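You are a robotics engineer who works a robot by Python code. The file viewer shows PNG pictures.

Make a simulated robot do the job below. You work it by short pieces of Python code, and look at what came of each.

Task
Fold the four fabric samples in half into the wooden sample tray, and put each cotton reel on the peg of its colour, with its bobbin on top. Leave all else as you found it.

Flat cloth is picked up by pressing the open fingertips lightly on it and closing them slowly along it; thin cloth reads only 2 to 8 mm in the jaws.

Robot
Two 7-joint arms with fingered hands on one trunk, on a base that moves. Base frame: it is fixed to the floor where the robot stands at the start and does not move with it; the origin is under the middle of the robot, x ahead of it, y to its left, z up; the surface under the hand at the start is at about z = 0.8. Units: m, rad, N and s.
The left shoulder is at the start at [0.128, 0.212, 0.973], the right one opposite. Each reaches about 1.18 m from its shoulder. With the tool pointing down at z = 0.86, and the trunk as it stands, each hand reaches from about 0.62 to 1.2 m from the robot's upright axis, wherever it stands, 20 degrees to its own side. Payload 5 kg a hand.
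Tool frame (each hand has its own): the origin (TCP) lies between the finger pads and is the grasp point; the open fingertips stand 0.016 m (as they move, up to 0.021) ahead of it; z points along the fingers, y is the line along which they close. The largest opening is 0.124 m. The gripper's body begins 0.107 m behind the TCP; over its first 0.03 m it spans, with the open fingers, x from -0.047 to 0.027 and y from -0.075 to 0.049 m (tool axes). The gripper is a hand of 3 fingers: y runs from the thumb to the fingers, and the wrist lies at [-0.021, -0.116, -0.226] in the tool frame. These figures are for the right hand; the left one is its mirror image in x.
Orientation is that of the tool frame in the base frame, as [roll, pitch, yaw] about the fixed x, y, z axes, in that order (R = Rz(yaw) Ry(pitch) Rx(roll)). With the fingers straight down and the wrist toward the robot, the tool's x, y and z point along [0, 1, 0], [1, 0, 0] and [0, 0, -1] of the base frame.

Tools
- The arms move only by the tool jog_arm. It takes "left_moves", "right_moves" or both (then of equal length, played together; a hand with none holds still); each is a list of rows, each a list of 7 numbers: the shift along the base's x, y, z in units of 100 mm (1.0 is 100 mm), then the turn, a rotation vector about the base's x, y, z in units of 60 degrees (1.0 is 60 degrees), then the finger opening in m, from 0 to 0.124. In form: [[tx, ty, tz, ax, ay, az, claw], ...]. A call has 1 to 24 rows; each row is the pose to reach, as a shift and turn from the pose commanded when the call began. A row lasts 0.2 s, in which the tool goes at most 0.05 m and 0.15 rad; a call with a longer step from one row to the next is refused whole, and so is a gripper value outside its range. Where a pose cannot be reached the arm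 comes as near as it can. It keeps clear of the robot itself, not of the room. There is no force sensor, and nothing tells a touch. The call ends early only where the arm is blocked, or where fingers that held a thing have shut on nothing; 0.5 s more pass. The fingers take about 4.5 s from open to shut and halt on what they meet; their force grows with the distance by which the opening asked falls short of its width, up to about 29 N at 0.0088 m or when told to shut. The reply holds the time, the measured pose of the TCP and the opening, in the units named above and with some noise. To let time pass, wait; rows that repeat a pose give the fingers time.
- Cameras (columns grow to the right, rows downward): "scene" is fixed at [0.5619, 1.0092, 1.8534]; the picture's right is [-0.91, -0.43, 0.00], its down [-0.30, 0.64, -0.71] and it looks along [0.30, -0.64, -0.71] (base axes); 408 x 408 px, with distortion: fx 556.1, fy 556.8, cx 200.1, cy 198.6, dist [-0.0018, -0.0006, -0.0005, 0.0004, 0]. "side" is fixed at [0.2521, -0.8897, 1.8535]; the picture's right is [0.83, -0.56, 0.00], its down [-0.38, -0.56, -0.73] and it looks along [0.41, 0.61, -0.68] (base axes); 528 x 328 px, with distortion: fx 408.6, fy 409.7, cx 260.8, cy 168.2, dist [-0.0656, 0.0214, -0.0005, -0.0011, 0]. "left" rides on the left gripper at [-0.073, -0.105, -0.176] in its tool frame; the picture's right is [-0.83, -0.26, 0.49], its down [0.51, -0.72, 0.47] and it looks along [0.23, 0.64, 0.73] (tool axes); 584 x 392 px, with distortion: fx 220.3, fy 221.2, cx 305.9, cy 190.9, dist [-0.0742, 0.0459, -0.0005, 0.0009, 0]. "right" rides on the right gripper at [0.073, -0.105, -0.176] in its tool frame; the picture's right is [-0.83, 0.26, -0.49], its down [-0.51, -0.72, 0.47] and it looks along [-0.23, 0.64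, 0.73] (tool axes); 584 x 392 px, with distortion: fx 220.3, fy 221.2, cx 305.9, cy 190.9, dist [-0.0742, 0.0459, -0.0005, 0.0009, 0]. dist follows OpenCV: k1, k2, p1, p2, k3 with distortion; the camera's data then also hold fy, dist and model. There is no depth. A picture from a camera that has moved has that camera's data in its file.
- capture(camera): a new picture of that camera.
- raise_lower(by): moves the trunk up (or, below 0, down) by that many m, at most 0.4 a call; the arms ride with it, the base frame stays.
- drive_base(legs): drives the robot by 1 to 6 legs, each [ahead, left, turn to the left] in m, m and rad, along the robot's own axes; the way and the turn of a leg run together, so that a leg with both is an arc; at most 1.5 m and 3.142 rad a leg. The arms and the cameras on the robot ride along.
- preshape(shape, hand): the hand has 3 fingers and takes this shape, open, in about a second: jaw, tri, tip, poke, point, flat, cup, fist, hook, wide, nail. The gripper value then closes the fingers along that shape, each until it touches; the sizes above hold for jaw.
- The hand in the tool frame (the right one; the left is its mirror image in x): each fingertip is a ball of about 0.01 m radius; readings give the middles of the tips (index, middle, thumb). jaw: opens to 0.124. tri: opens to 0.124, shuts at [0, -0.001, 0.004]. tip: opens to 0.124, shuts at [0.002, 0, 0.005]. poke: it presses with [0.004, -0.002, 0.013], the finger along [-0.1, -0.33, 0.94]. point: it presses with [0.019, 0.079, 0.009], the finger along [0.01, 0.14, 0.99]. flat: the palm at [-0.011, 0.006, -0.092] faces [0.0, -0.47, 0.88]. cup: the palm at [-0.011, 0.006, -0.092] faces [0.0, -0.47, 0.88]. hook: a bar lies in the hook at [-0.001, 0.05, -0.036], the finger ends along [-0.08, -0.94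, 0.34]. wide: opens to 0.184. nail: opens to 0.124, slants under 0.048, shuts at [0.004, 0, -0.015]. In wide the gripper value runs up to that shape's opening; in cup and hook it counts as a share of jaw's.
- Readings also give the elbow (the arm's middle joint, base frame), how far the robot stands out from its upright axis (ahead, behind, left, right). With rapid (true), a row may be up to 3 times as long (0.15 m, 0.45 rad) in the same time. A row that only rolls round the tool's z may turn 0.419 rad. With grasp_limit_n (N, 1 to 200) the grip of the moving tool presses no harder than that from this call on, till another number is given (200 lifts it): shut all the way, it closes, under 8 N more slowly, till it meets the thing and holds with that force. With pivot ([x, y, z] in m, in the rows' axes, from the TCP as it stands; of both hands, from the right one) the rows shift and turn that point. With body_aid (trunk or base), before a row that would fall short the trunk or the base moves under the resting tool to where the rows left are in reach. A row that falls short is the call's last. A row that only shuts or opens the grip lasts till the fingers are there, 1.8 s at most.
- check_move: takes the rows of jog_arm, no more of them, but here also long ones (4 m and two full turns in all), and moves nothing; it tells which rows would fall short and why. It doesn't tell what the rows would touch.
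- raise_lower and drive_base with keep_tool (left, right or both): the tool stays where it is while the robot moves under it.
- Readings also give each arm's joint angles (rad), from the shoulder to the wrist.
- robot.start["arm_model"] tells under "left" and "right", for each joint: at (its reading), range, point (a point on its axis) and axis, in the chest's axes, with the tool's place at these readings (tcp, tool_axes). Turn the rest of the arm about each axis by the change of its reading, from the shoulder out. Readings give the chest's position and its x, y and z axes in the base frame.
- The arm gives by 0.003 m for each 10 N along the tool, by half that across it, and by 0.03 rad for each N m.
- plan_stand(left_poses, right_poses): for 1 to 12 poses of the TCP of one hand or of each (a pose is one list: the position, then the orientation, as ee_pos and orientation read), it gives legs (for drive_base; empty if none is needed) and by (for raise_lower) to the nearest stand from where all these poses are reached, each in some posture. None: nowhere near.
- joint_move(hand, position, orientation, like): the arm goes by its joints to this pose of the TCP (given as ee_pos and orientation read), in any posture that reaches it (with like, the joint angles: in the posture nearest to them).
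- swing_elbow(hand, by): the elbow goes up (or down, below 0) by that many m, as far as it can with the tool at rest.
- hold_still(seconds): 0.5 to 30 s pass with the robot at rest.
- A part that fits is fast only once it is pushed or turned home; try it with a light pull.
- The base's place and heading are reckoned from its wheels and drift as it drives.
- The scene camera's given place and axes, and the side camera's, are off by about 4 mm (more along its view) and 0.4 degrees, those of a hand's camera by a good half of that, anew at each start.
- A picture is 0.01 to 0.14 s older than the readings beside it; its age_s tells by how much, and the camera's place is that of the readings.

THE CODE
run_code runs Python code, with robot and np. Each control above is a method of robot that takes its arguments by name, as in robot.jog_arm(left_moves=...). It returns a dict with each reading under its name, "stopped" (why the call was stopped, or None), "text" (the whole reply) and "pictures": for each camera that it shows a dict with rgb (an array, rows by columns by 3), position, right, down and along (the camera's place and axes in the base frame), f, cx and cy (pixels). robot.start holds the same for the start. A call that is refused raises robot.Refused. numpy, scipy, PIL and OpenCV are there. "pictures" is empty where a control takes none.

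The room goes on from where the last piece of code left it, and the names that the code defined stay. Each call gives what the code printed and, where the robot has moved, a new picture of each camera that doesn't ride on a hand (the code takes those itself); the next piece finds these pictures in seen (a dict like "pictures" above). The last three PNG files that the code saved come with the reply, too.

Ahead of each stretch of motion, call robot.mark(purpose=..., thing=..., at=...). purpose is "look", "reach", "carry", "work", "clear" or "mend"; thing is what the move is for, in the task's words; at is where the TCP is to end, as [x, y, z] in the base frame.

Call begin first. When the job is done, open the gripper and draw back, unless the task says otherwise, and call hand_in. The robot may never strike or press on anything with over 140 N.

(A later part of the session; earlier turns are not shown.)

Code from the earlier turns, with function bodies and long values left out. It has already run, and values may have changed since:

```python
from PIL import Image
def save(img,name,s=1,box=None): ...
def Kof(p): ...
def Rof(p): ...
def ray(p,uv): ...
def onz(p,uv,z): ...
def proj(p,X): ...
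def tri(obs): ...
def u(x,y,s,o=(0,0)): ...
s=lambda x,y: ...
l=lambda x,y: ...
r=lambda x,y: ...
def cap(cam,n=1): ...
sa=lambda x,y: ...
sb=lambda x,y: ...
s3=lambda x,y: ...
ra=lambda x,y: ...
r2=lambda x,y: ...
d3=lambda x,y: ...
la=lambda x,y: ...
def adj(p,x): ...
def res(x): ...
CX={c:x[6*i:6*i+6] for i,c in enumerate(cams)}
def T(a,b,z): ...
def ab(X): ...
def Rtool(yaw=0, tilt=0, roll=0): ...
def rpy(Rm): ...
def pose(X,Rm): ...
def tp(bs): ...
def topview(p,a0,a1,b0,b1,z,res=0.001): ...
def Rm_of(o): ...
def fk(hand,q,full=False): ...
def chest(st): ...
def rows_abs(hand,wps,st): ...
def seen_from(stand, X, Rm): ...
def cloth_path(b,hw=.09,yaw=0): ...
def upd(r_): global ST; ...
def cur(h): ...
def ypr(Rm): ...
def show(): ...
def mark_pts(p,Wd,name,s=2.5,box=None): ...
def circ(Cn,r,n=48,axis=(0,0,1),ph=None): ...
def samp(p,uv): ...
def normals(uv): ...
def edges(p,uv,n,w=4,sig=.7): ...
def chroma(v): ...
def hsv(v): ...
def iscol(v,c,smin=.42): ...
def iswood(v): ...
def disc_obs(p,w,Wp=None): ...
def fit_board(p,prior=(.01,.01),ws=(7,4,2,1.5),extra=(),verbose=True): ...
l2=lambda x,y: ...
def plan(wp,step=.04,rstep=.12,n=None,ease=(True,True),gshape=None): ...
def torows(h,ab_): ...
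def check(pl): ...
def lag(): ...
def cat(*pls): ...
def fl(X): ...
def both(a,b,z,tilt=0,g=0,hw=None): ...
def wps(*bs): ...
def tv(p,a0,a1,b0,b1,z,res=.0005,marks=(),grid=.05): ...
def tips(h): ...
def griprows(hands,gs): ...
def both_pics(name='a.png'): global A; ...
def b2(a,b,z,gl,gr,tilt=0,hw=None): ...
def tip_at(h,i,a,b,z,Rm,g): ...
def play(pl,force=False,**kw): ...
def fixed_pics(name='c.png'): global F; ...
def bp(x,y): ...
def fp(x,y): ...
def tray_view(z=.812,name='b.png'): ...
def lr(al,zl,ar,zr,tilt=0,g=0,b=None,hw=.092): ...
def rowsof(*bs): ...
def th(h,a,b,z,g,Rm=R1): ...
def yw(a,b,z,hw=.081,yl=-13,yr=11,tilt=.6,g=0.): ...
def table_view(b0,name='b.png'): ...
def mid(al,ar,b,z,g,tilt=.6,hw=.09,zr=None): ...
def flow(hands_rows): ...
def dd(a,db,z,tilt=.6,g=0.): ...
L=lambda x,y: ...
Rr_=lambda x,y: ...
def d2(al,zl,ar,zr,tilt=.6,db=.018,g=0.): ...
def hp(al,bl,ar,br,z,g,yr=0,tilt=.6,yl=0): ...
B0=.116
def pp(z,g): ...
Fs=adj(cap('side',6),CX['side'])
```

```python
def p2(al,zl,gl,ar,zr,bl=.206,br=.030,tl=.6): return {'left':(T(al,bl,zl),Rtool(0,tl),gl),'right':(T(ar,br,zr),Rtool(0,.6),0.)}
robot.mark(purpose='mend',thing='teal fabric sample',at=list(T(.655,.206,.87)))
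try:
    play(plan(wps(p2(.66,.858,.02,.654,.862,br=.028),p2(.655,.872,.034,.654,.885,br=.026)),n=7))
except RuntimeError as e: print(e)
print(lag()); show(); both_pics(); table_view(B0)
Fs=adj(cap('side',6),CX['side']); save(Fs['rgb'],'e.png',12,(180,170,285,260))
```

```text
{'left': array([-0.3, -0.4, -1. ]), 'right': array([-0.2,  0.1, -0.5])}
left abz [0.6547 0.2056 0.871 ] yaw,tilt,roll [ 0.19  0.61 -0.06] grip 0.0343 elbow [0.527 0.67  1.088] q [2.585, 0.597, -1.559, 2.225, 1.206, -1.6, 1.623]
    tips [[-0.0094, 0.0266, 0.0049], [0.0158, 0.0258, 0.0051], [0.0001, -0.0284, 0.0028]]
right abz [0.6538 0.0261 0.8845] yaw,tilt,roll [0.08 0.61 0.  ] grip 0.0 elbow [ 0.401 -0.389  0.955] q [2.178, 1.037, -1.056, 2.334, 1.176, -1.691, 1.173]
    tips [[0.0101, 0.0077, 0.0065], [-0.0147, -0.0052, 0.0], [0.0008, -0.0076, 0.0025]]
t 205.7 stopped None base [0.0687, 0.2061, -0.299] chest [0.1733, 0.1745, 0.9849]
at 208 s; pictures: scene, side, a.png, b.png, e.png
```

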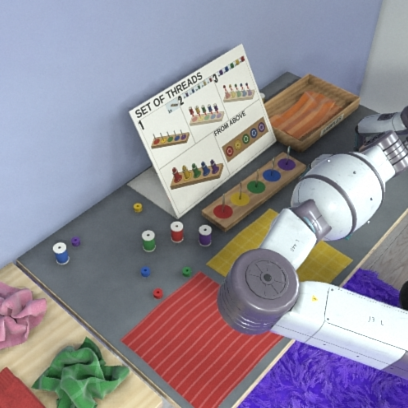

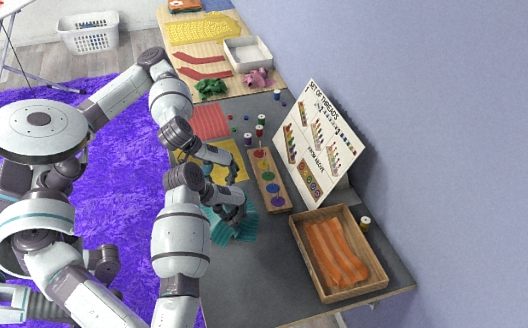

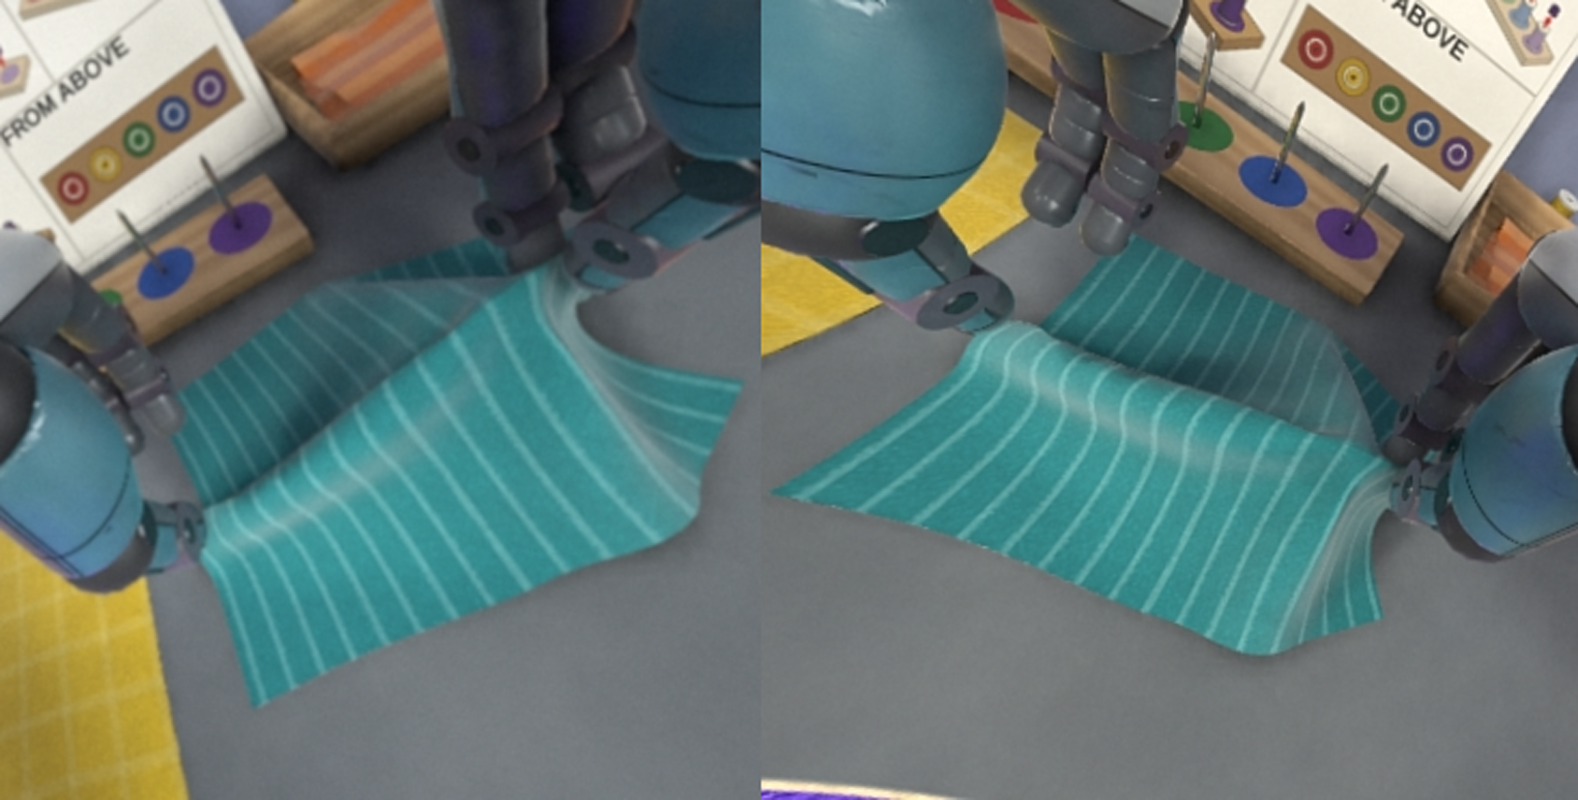

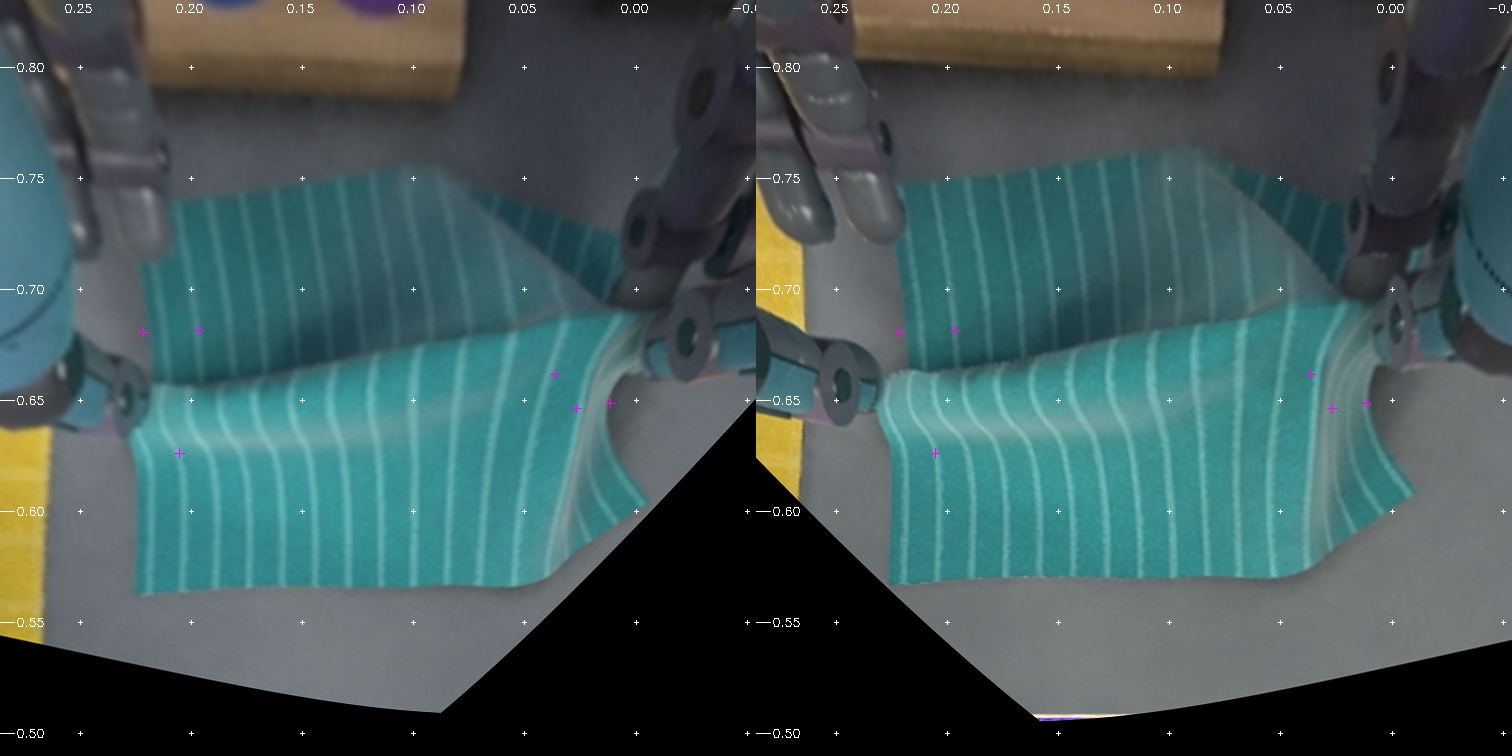

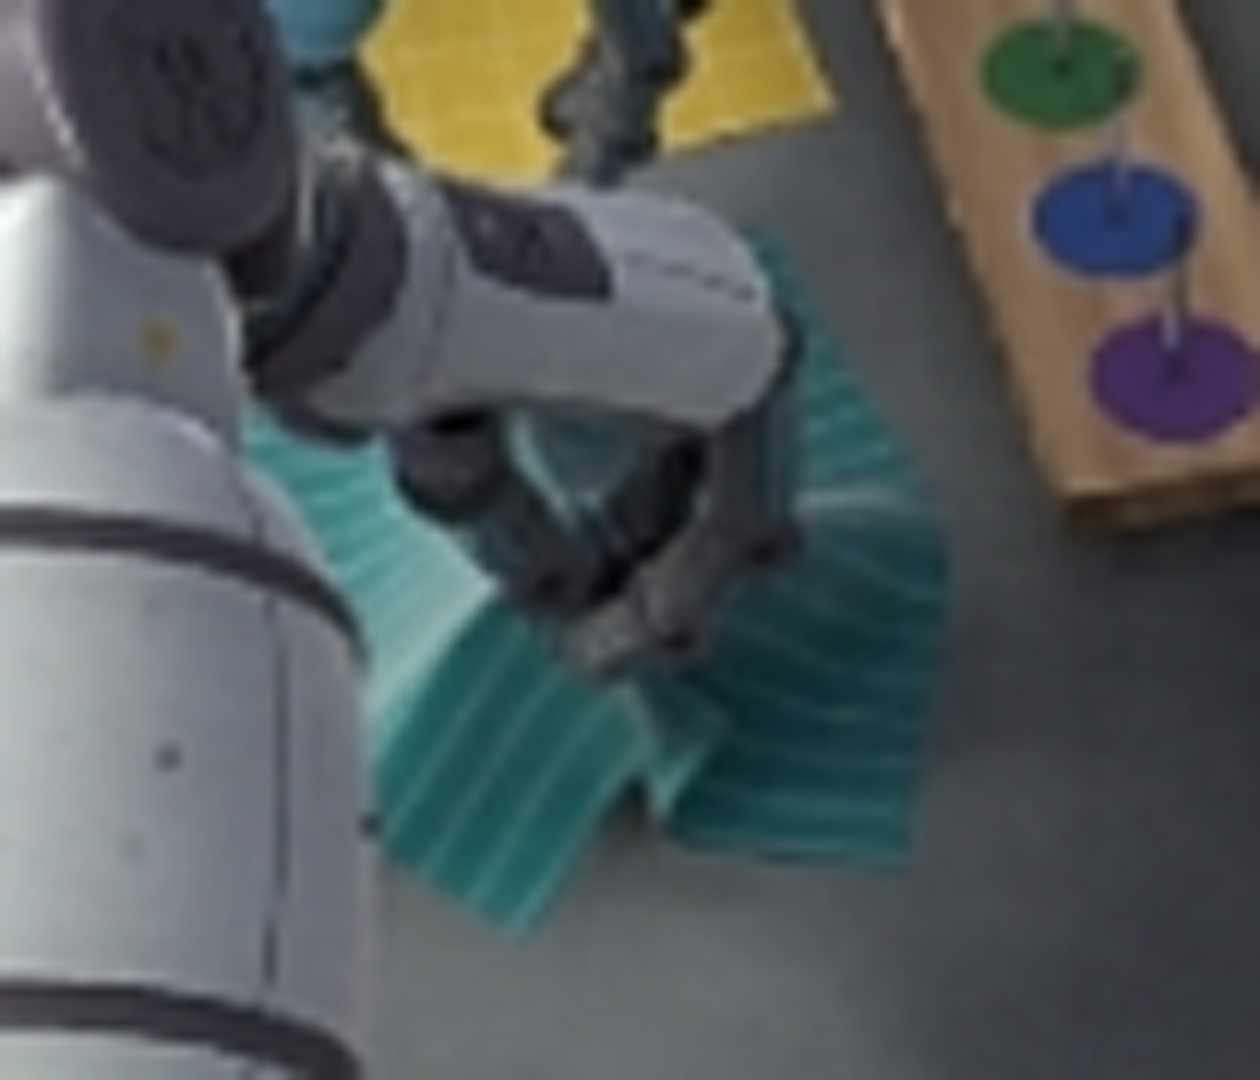

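```python
A={c:cap(c,4) for c in('left','right')}
print({c:ab(A[c]['position']).round(4) for c in A})
Image.fromarray(np.hstack([tv(A[c],.55,.76,.10,.25,.8035,res=.0002,grid=.02) for c in('left','right')])).save('d.png')
save(A['right']['rgb'],'e.png',8,(0,120,200,270))
```

```text
{'left': array([0.548 , 0.1329, 1.0461]), 'right': array([0.5473, 0.0979, 1.0592])}
at 211 s; pictures: d.png, e.png
```

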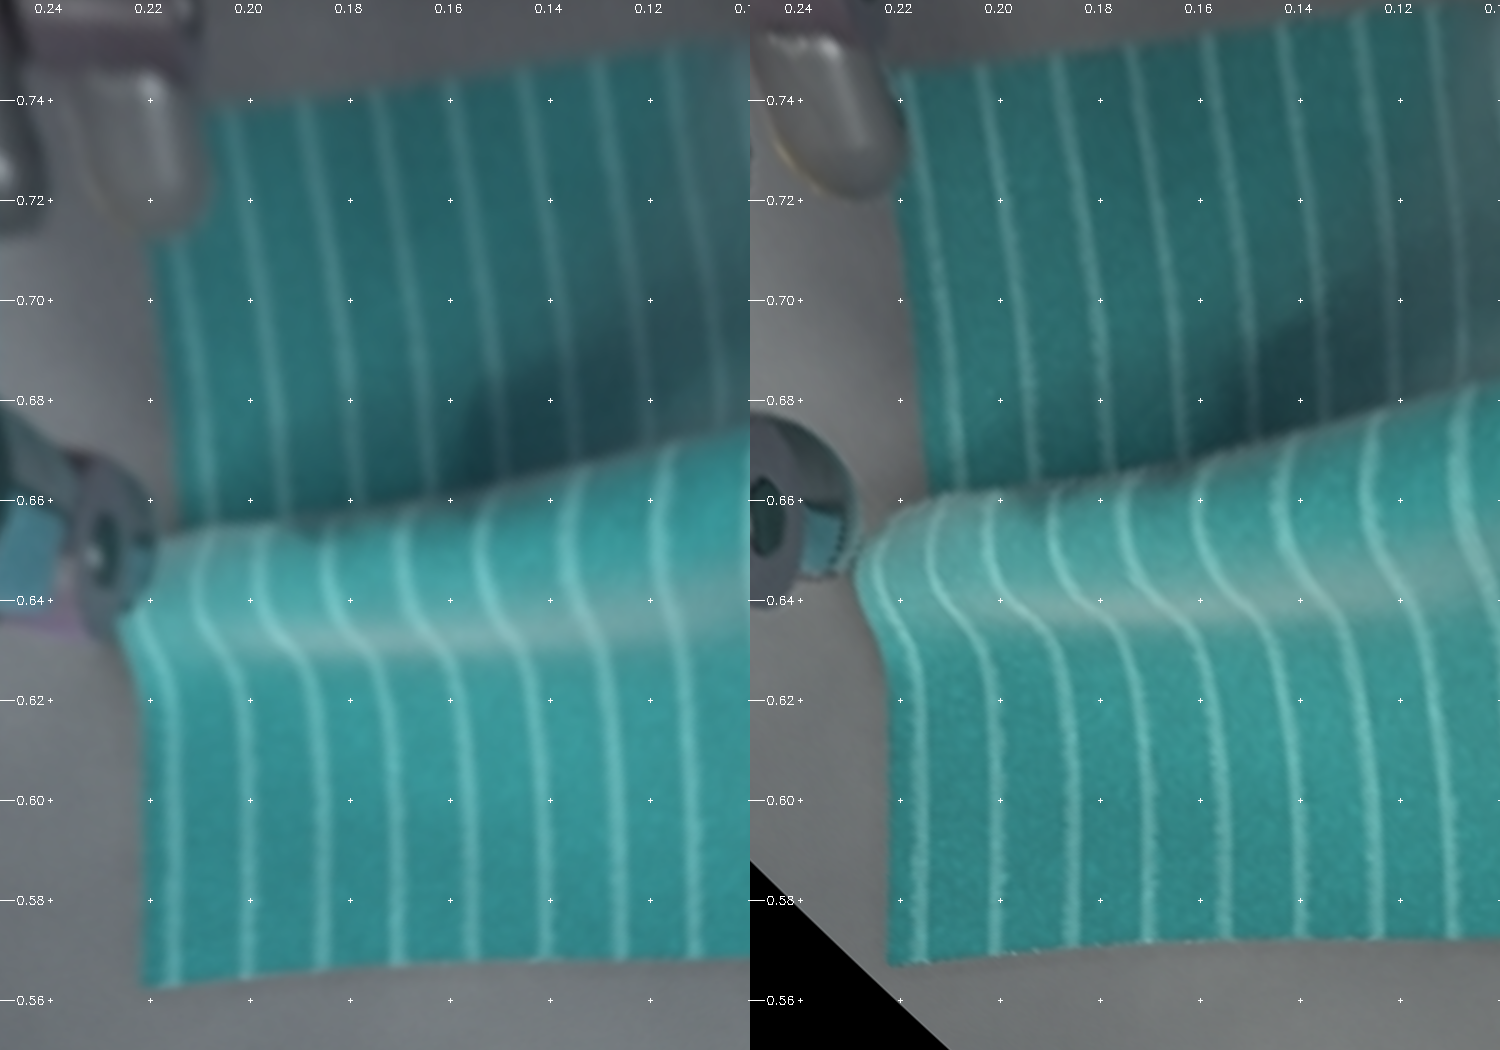

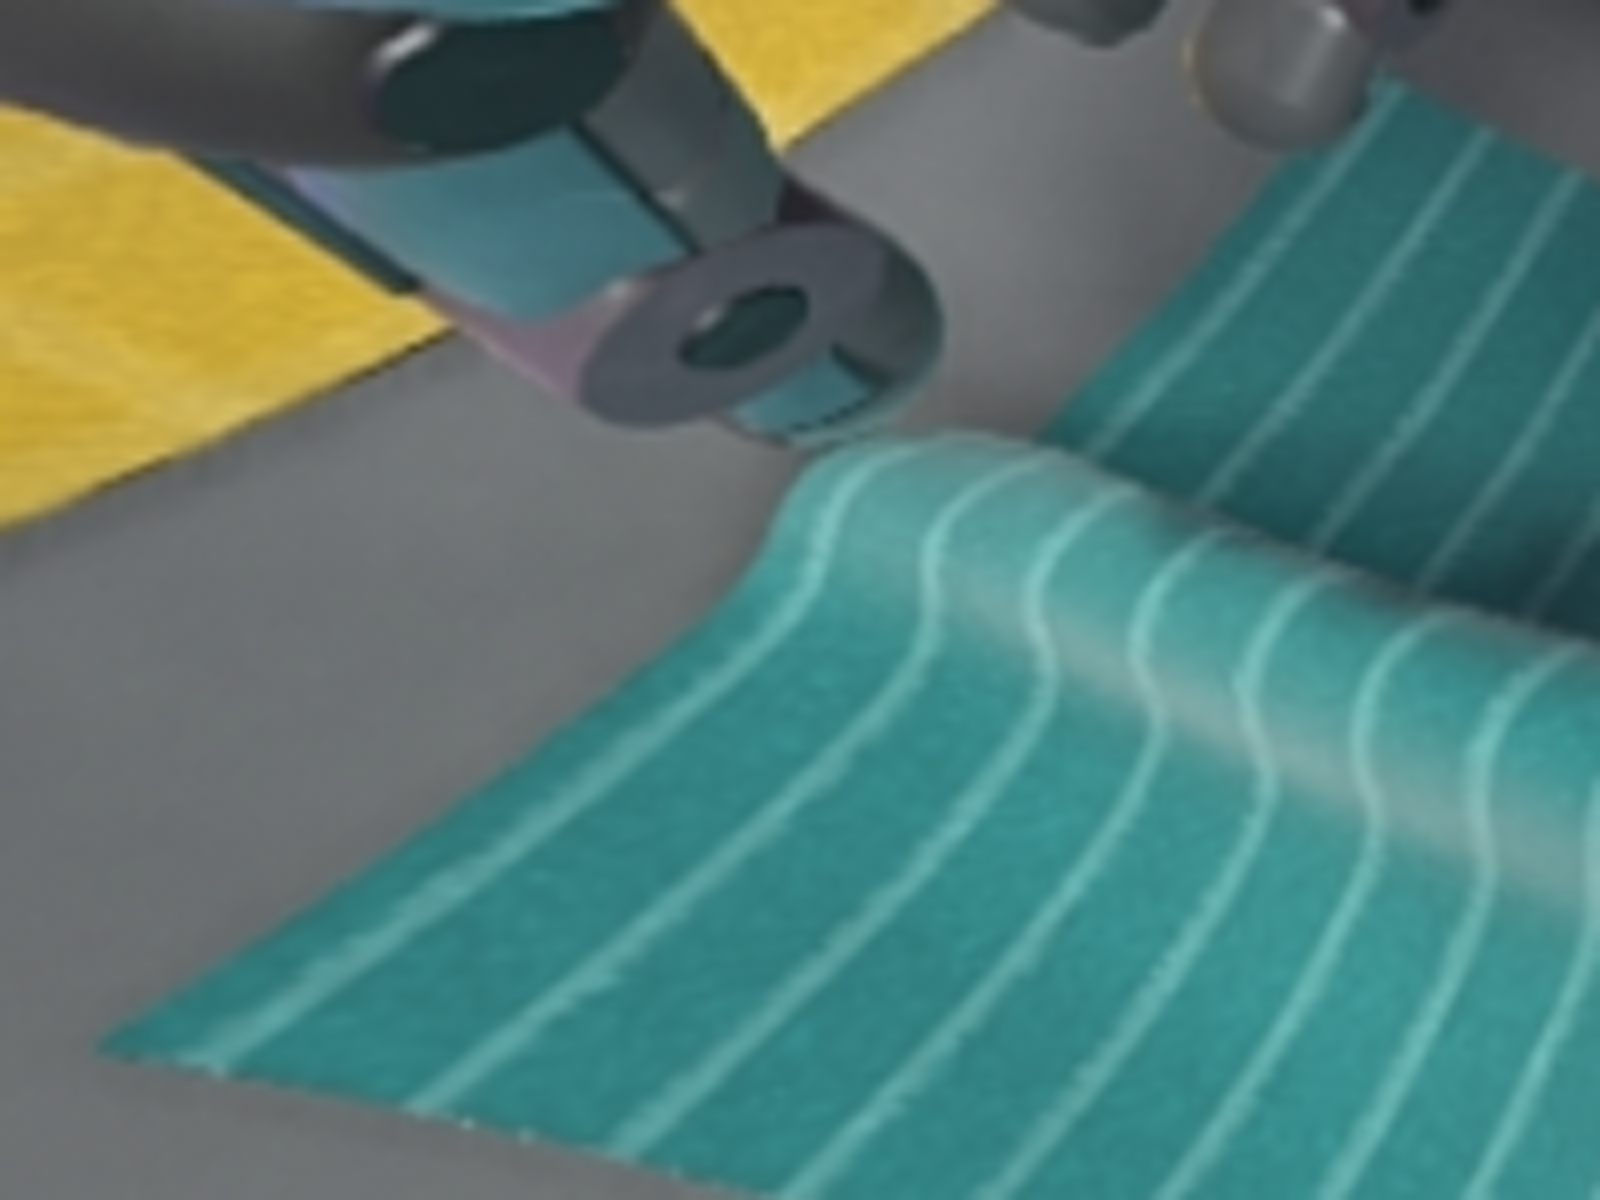

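```python
RL=Rtool(-6,-8)
def pl_(z,g,a=.640,b=.181): return (T(a,b,z),RL,g)
pl=plan({'left':[(T(.643,.188,.858),Rtool(-4,-5),.04),pl_(.84,.04),pl_(.822,.04),pl_(.8188,.04)]},step=.012)
print(len(pl['left']),check(pl))
robot.mark(purpose='reach',thing='teal fabric sample',at=list(T(.64,.181,.8188)))
try:
    play(pl)
except RuntimeError as e: print(e)
print(lag()); show(); both_pics(); table_view(B0)
```

```text
8 every row is in reach
{'left': array([ 0.2, -0.9,  0.6]), 'right': array([-0.2, -0. , -0.6])}
left abz [0.6402 0.1801 0.8194] yaw,tilt,roll [-5.94 -7.88 -0.17] grip 0.0406 elbow [0.544 0.654 1.057] q [2.505, 0.559, -1.574, 2.178, 1.264, -1.529, 1.527]
    tips [[-0.0084, 0.0292, 0.0053], [0.0161, 0.0291, 0.0045], [0.0, -0.0312, 0.0033]]
right abz [0.6538 0.026  0.8844] yaw,tilt,roll [-0.03  0.61 -0.17] grip 0.0 elbow [ 0.403 -0.388  0.956] q [2.18, 1.035, -1.058, 2.334, 1.175, -1.696, 1.175]
    tips [[0.0101, 0.0077, 0.0065], [-0.0143, -0.0034, -0.0002], [-0.0002, -0.0067, 0.0028]]
t 216.0 stopped None base [0.0687, 0.206, -0.299] chest [0.1733, 0.1745, 0.9849]
at 216 s; pictures: scene, side, a.png, b.png
```

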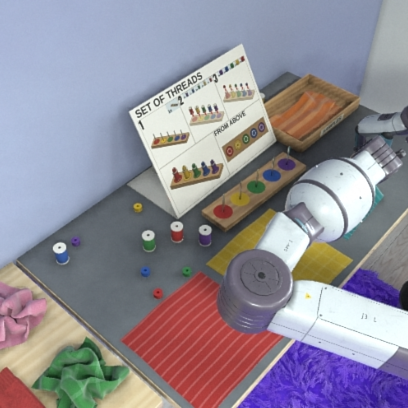

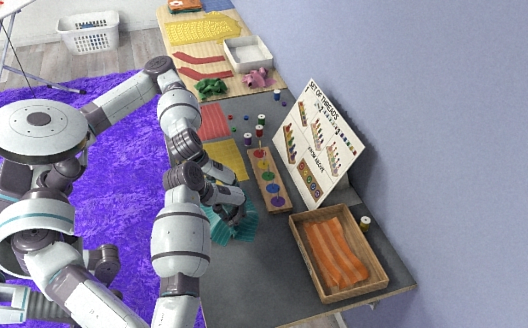

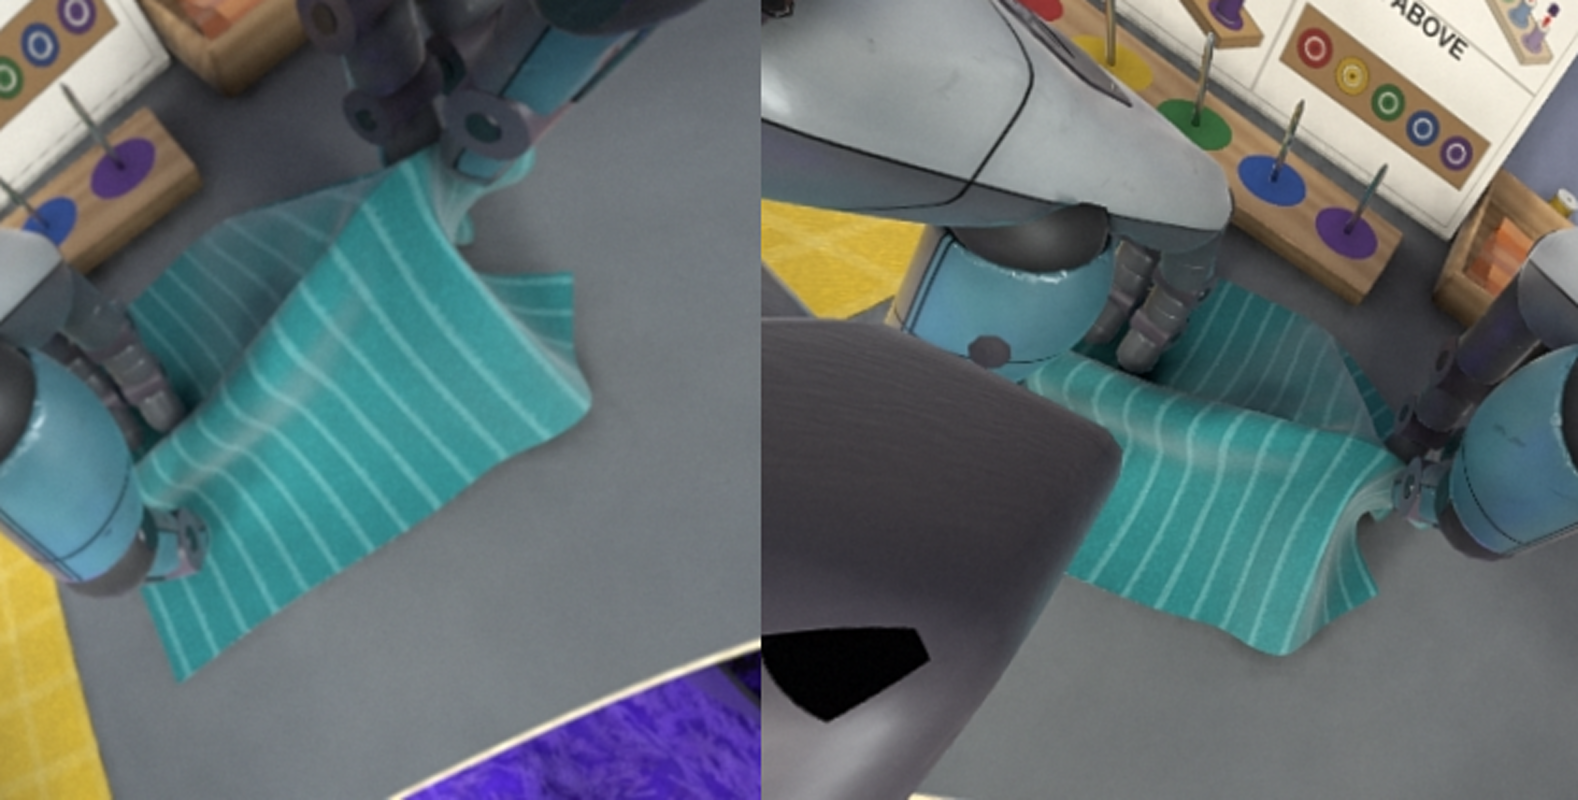

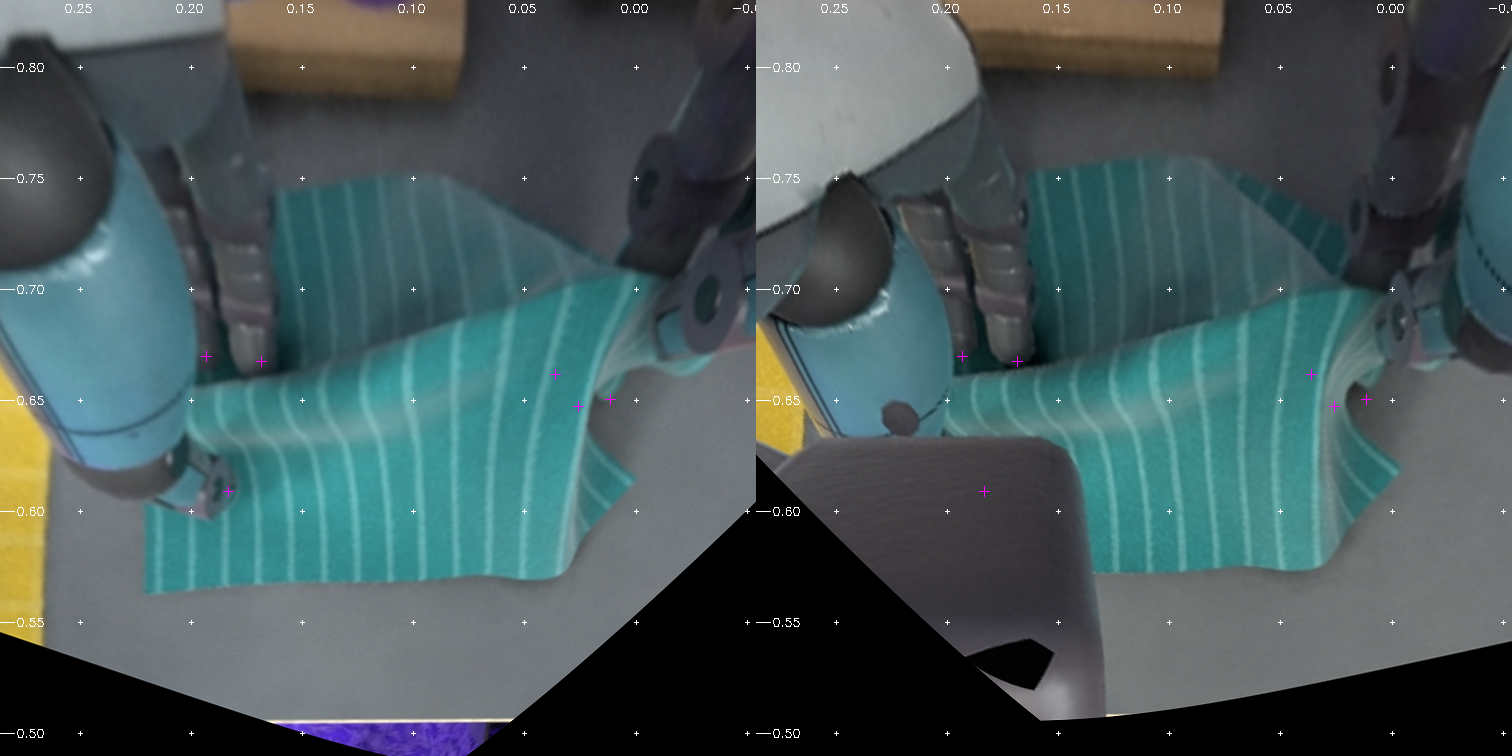

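```python
try:
    play({'left':[pl_(z,0.) for z in np.linspace(.8182,.8162,12)]+[pl_(.8162,0.)]})
except RuntimeError as e: print(e)
print(lag()); show(); both_pics(); table_view(B0)
```

```text
{'left': array([-0.4, -0.7,  1.1]), 'right': array([-0.5, -0.1, -0.5])}
left abz [0.6396 0.1803 0.8173] yaw,tilt,roll [-5.88 -7.88 -0.17] grip 0.0003 elbow [0.544 0.654 1.055] q [2.501, 0.557, -1.576, 2.178, 1.26, -1.529, 1.527]
    tips [[-0.0092, 0.0182, 0.003], [0.0168, 0.0007, 0.0039], [-0.0033, -0.0007, 0.0018]]
right abz [0.6535 0.0259 0.8845] yaw,tilt,roll [-0.03  0.61 -0.17] grip 0.0 elbow [ 0.402 -0.389  0.956] q [2.18, 1.035, -1.058, 2.334, 1.175, -1.696, 1.175]
    tips [[0.0101, 0.0077, 0.0065], [-0.0143, -0.0034, -0.0002], [-0.0002, -0.0067, 0.0028]]
t 221.8 stopped None base [0.0687, 0.2061, -0.299] chest [0.1731, 0.1746, 0.9849]
at 222 s; pictures: scene, side, a.png, b.png
```

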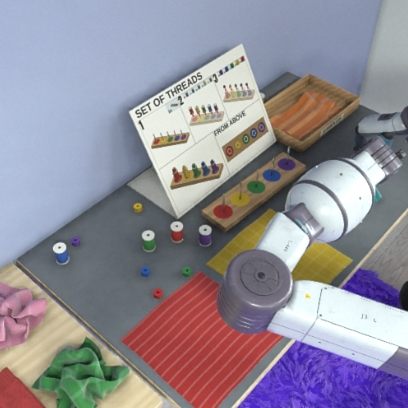

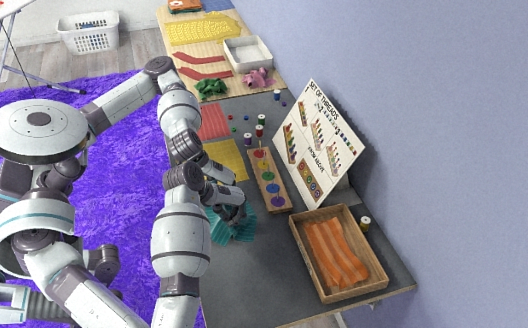

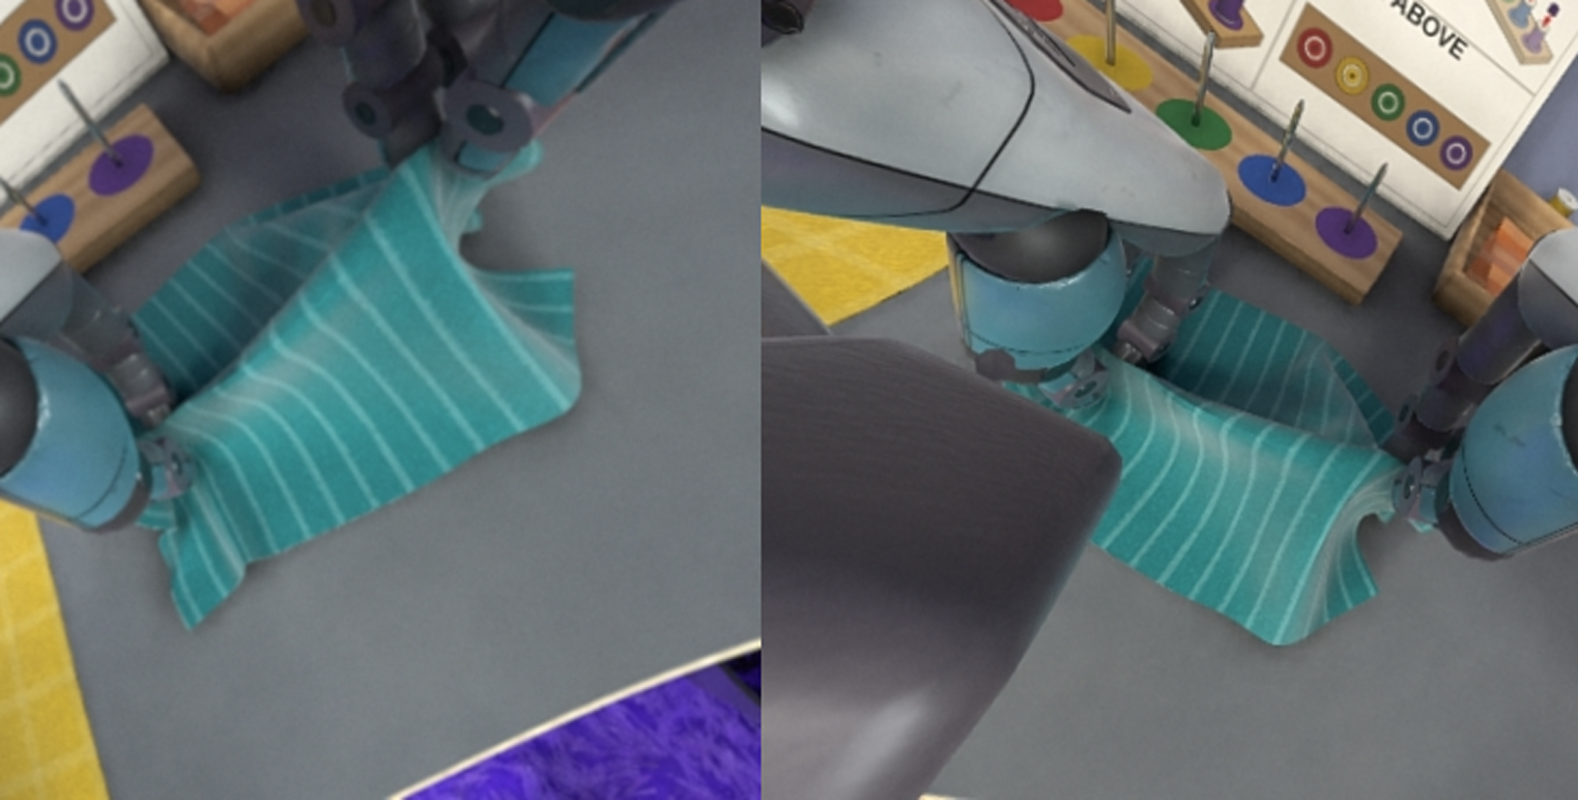

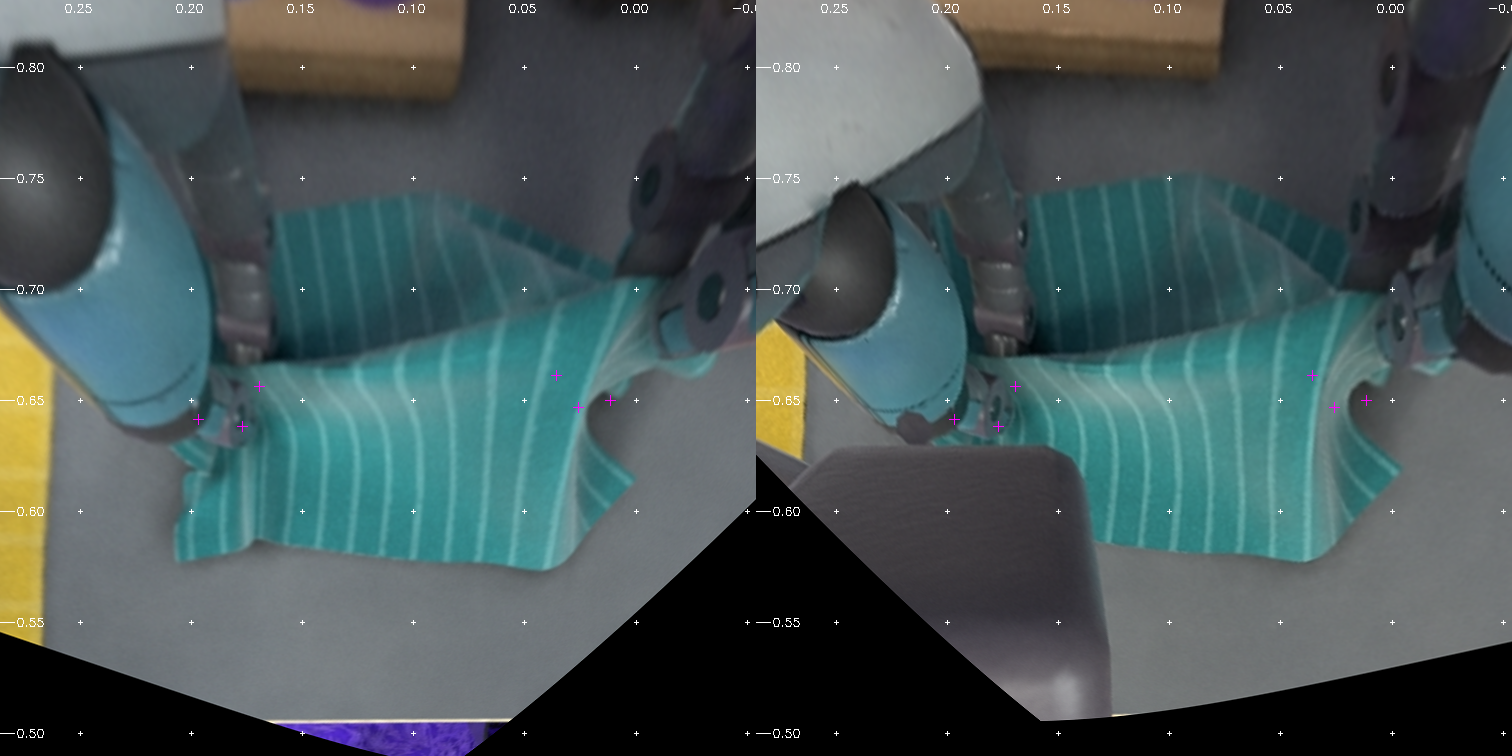

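```python
def q2(a,b,zl,zr,da=0.,hw=.084,yl=-6,yr=3,tl=-4,tr=0,g=0.): return {'left':(T(a+da,b+hw,zl),Rtool(yl,tl),g),'right':(T(a,b-hw,zr),Rtool(yr,tr),g)}
robot.mark(purpose='carry',thing='teal fabric sample',at=list(T(.70,0.,.96)))
pl=plan(wps(q2(.654,.103,.85,.897,-.012,.081,tl=-7,yr=1),q2(.657,.10,.905,.94,-.008),q2(.68,.03,.935,.965,-.005)),step=.02)
print(len(pl['left']),check(pl))
try: play(pl)
except RuntimeError as e: print(e)
print(lag()); show(); both_pics()
Fs=adj(cap('side',6),CX['side']); save(Fs['rgb'],'e.png',10,(190,180,320,300))
```

```text
11 every row is in reach
{'left': array([ 0.6, -0.7, -0.7]), 'right': array([-0.6, -0.1, -0.4])}
left abz [0.6756 0.1133 0.9343] yaw,tilt,roll [-5.99 -3.99 -0.11] grip 0.0003 elbow [0.555 0.585 1.126] q [2.639, 0.403, -1.494, 1.976, 1.367, -1.58, 1.468]
    tips [[-0.0099, 0.0209, 0.0033], [0.0171, -0.0014, 0.0044], [-0.0033, -0.0007, 0.0018]]
right abz [ 0.6794 -0.0541  0.9646] yaw,tilt,roll [ 3.   -0.02 -0.17] grip 0.0 elbow [ 0.36  -0.414  0.983] q [2.258, 1.136, -0.974, 2.168, 1.337, -1.663, 0.894]
    tips [[0.0101, 0.0077, 0.0065], [-0.0143, -0.0034, -0.0002], [-0.0006, -0.0059, 0.0025]]
t 225.0 stopped None base [0.0686, 0.206, -0.299] chest [0.173, 0.1744, 0.9855]
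at 227 s; pictures: scene, side, a.png, e.png
```

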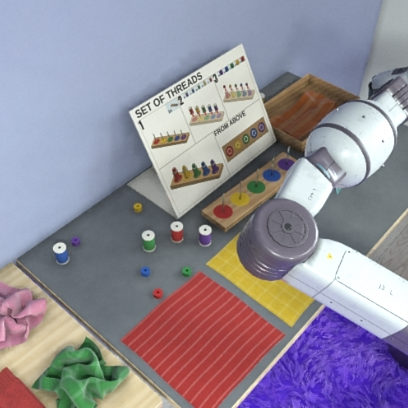

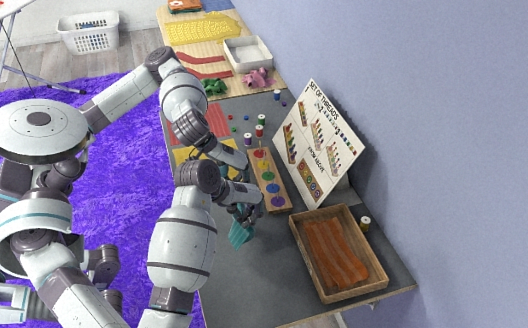

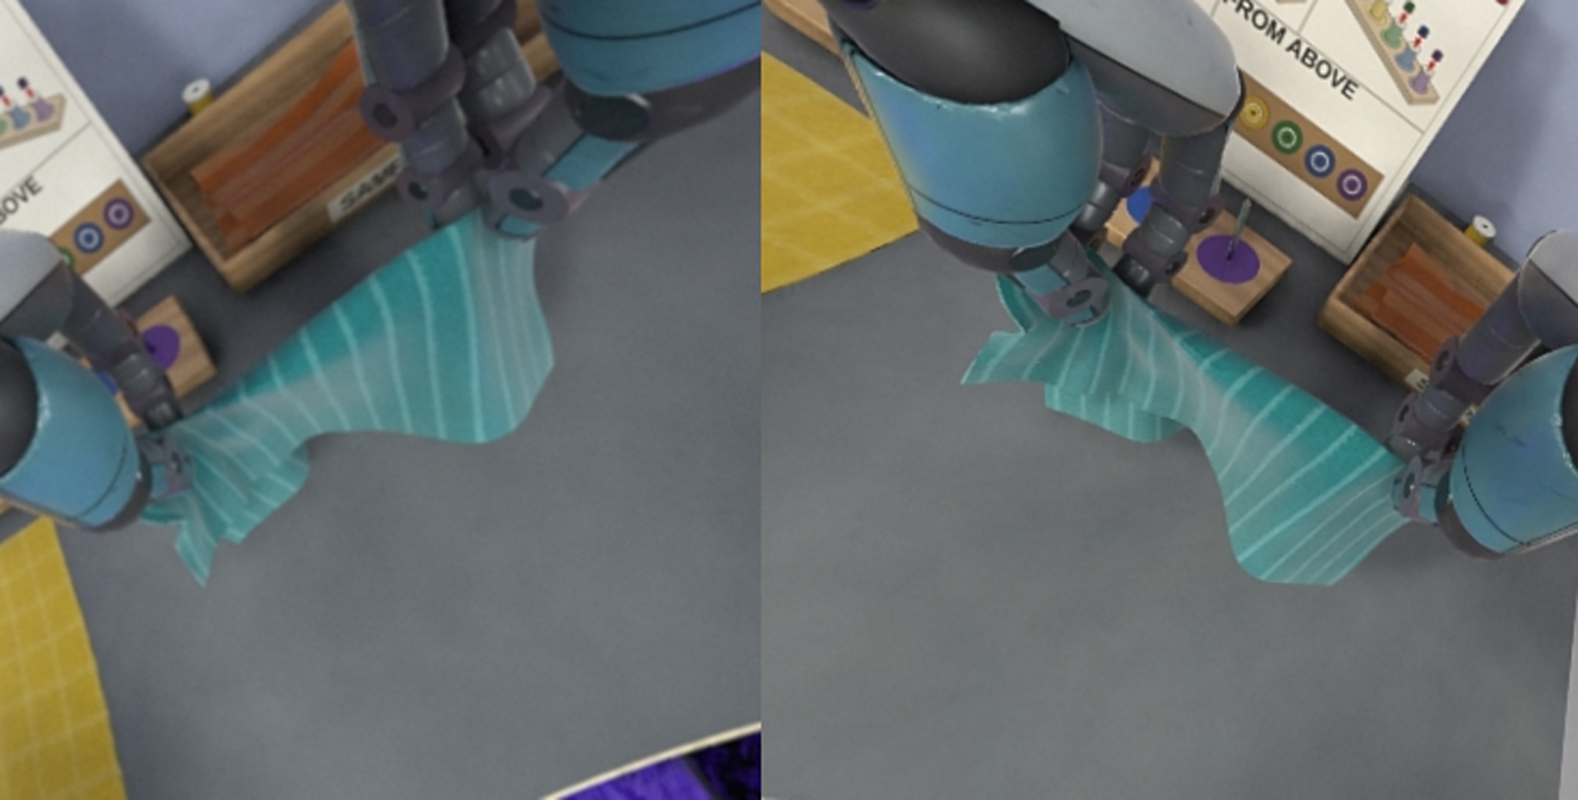

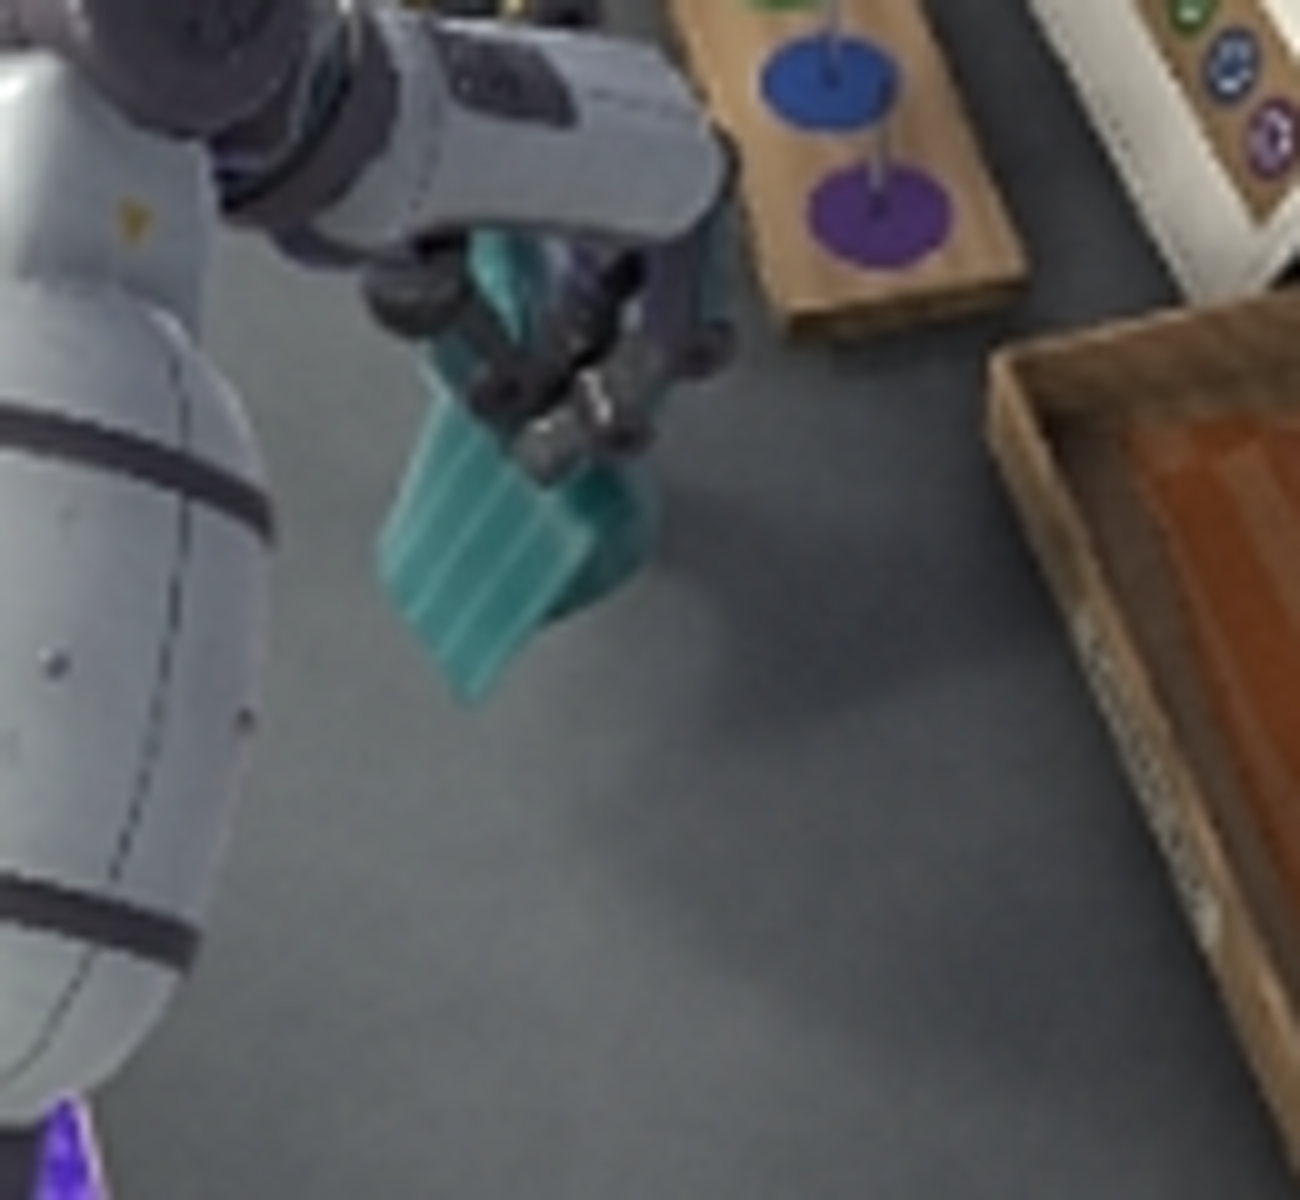

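```python
A={c:cap(c,4) for c in('left','right')}
save(A['right']['rgb'],'d.png',6,(80,120,340,310)); save(A['left']['rgb'],'e.png',6,(280,100,510,310))
```

```text
at 230 s; pictures: d.png, e.png
```

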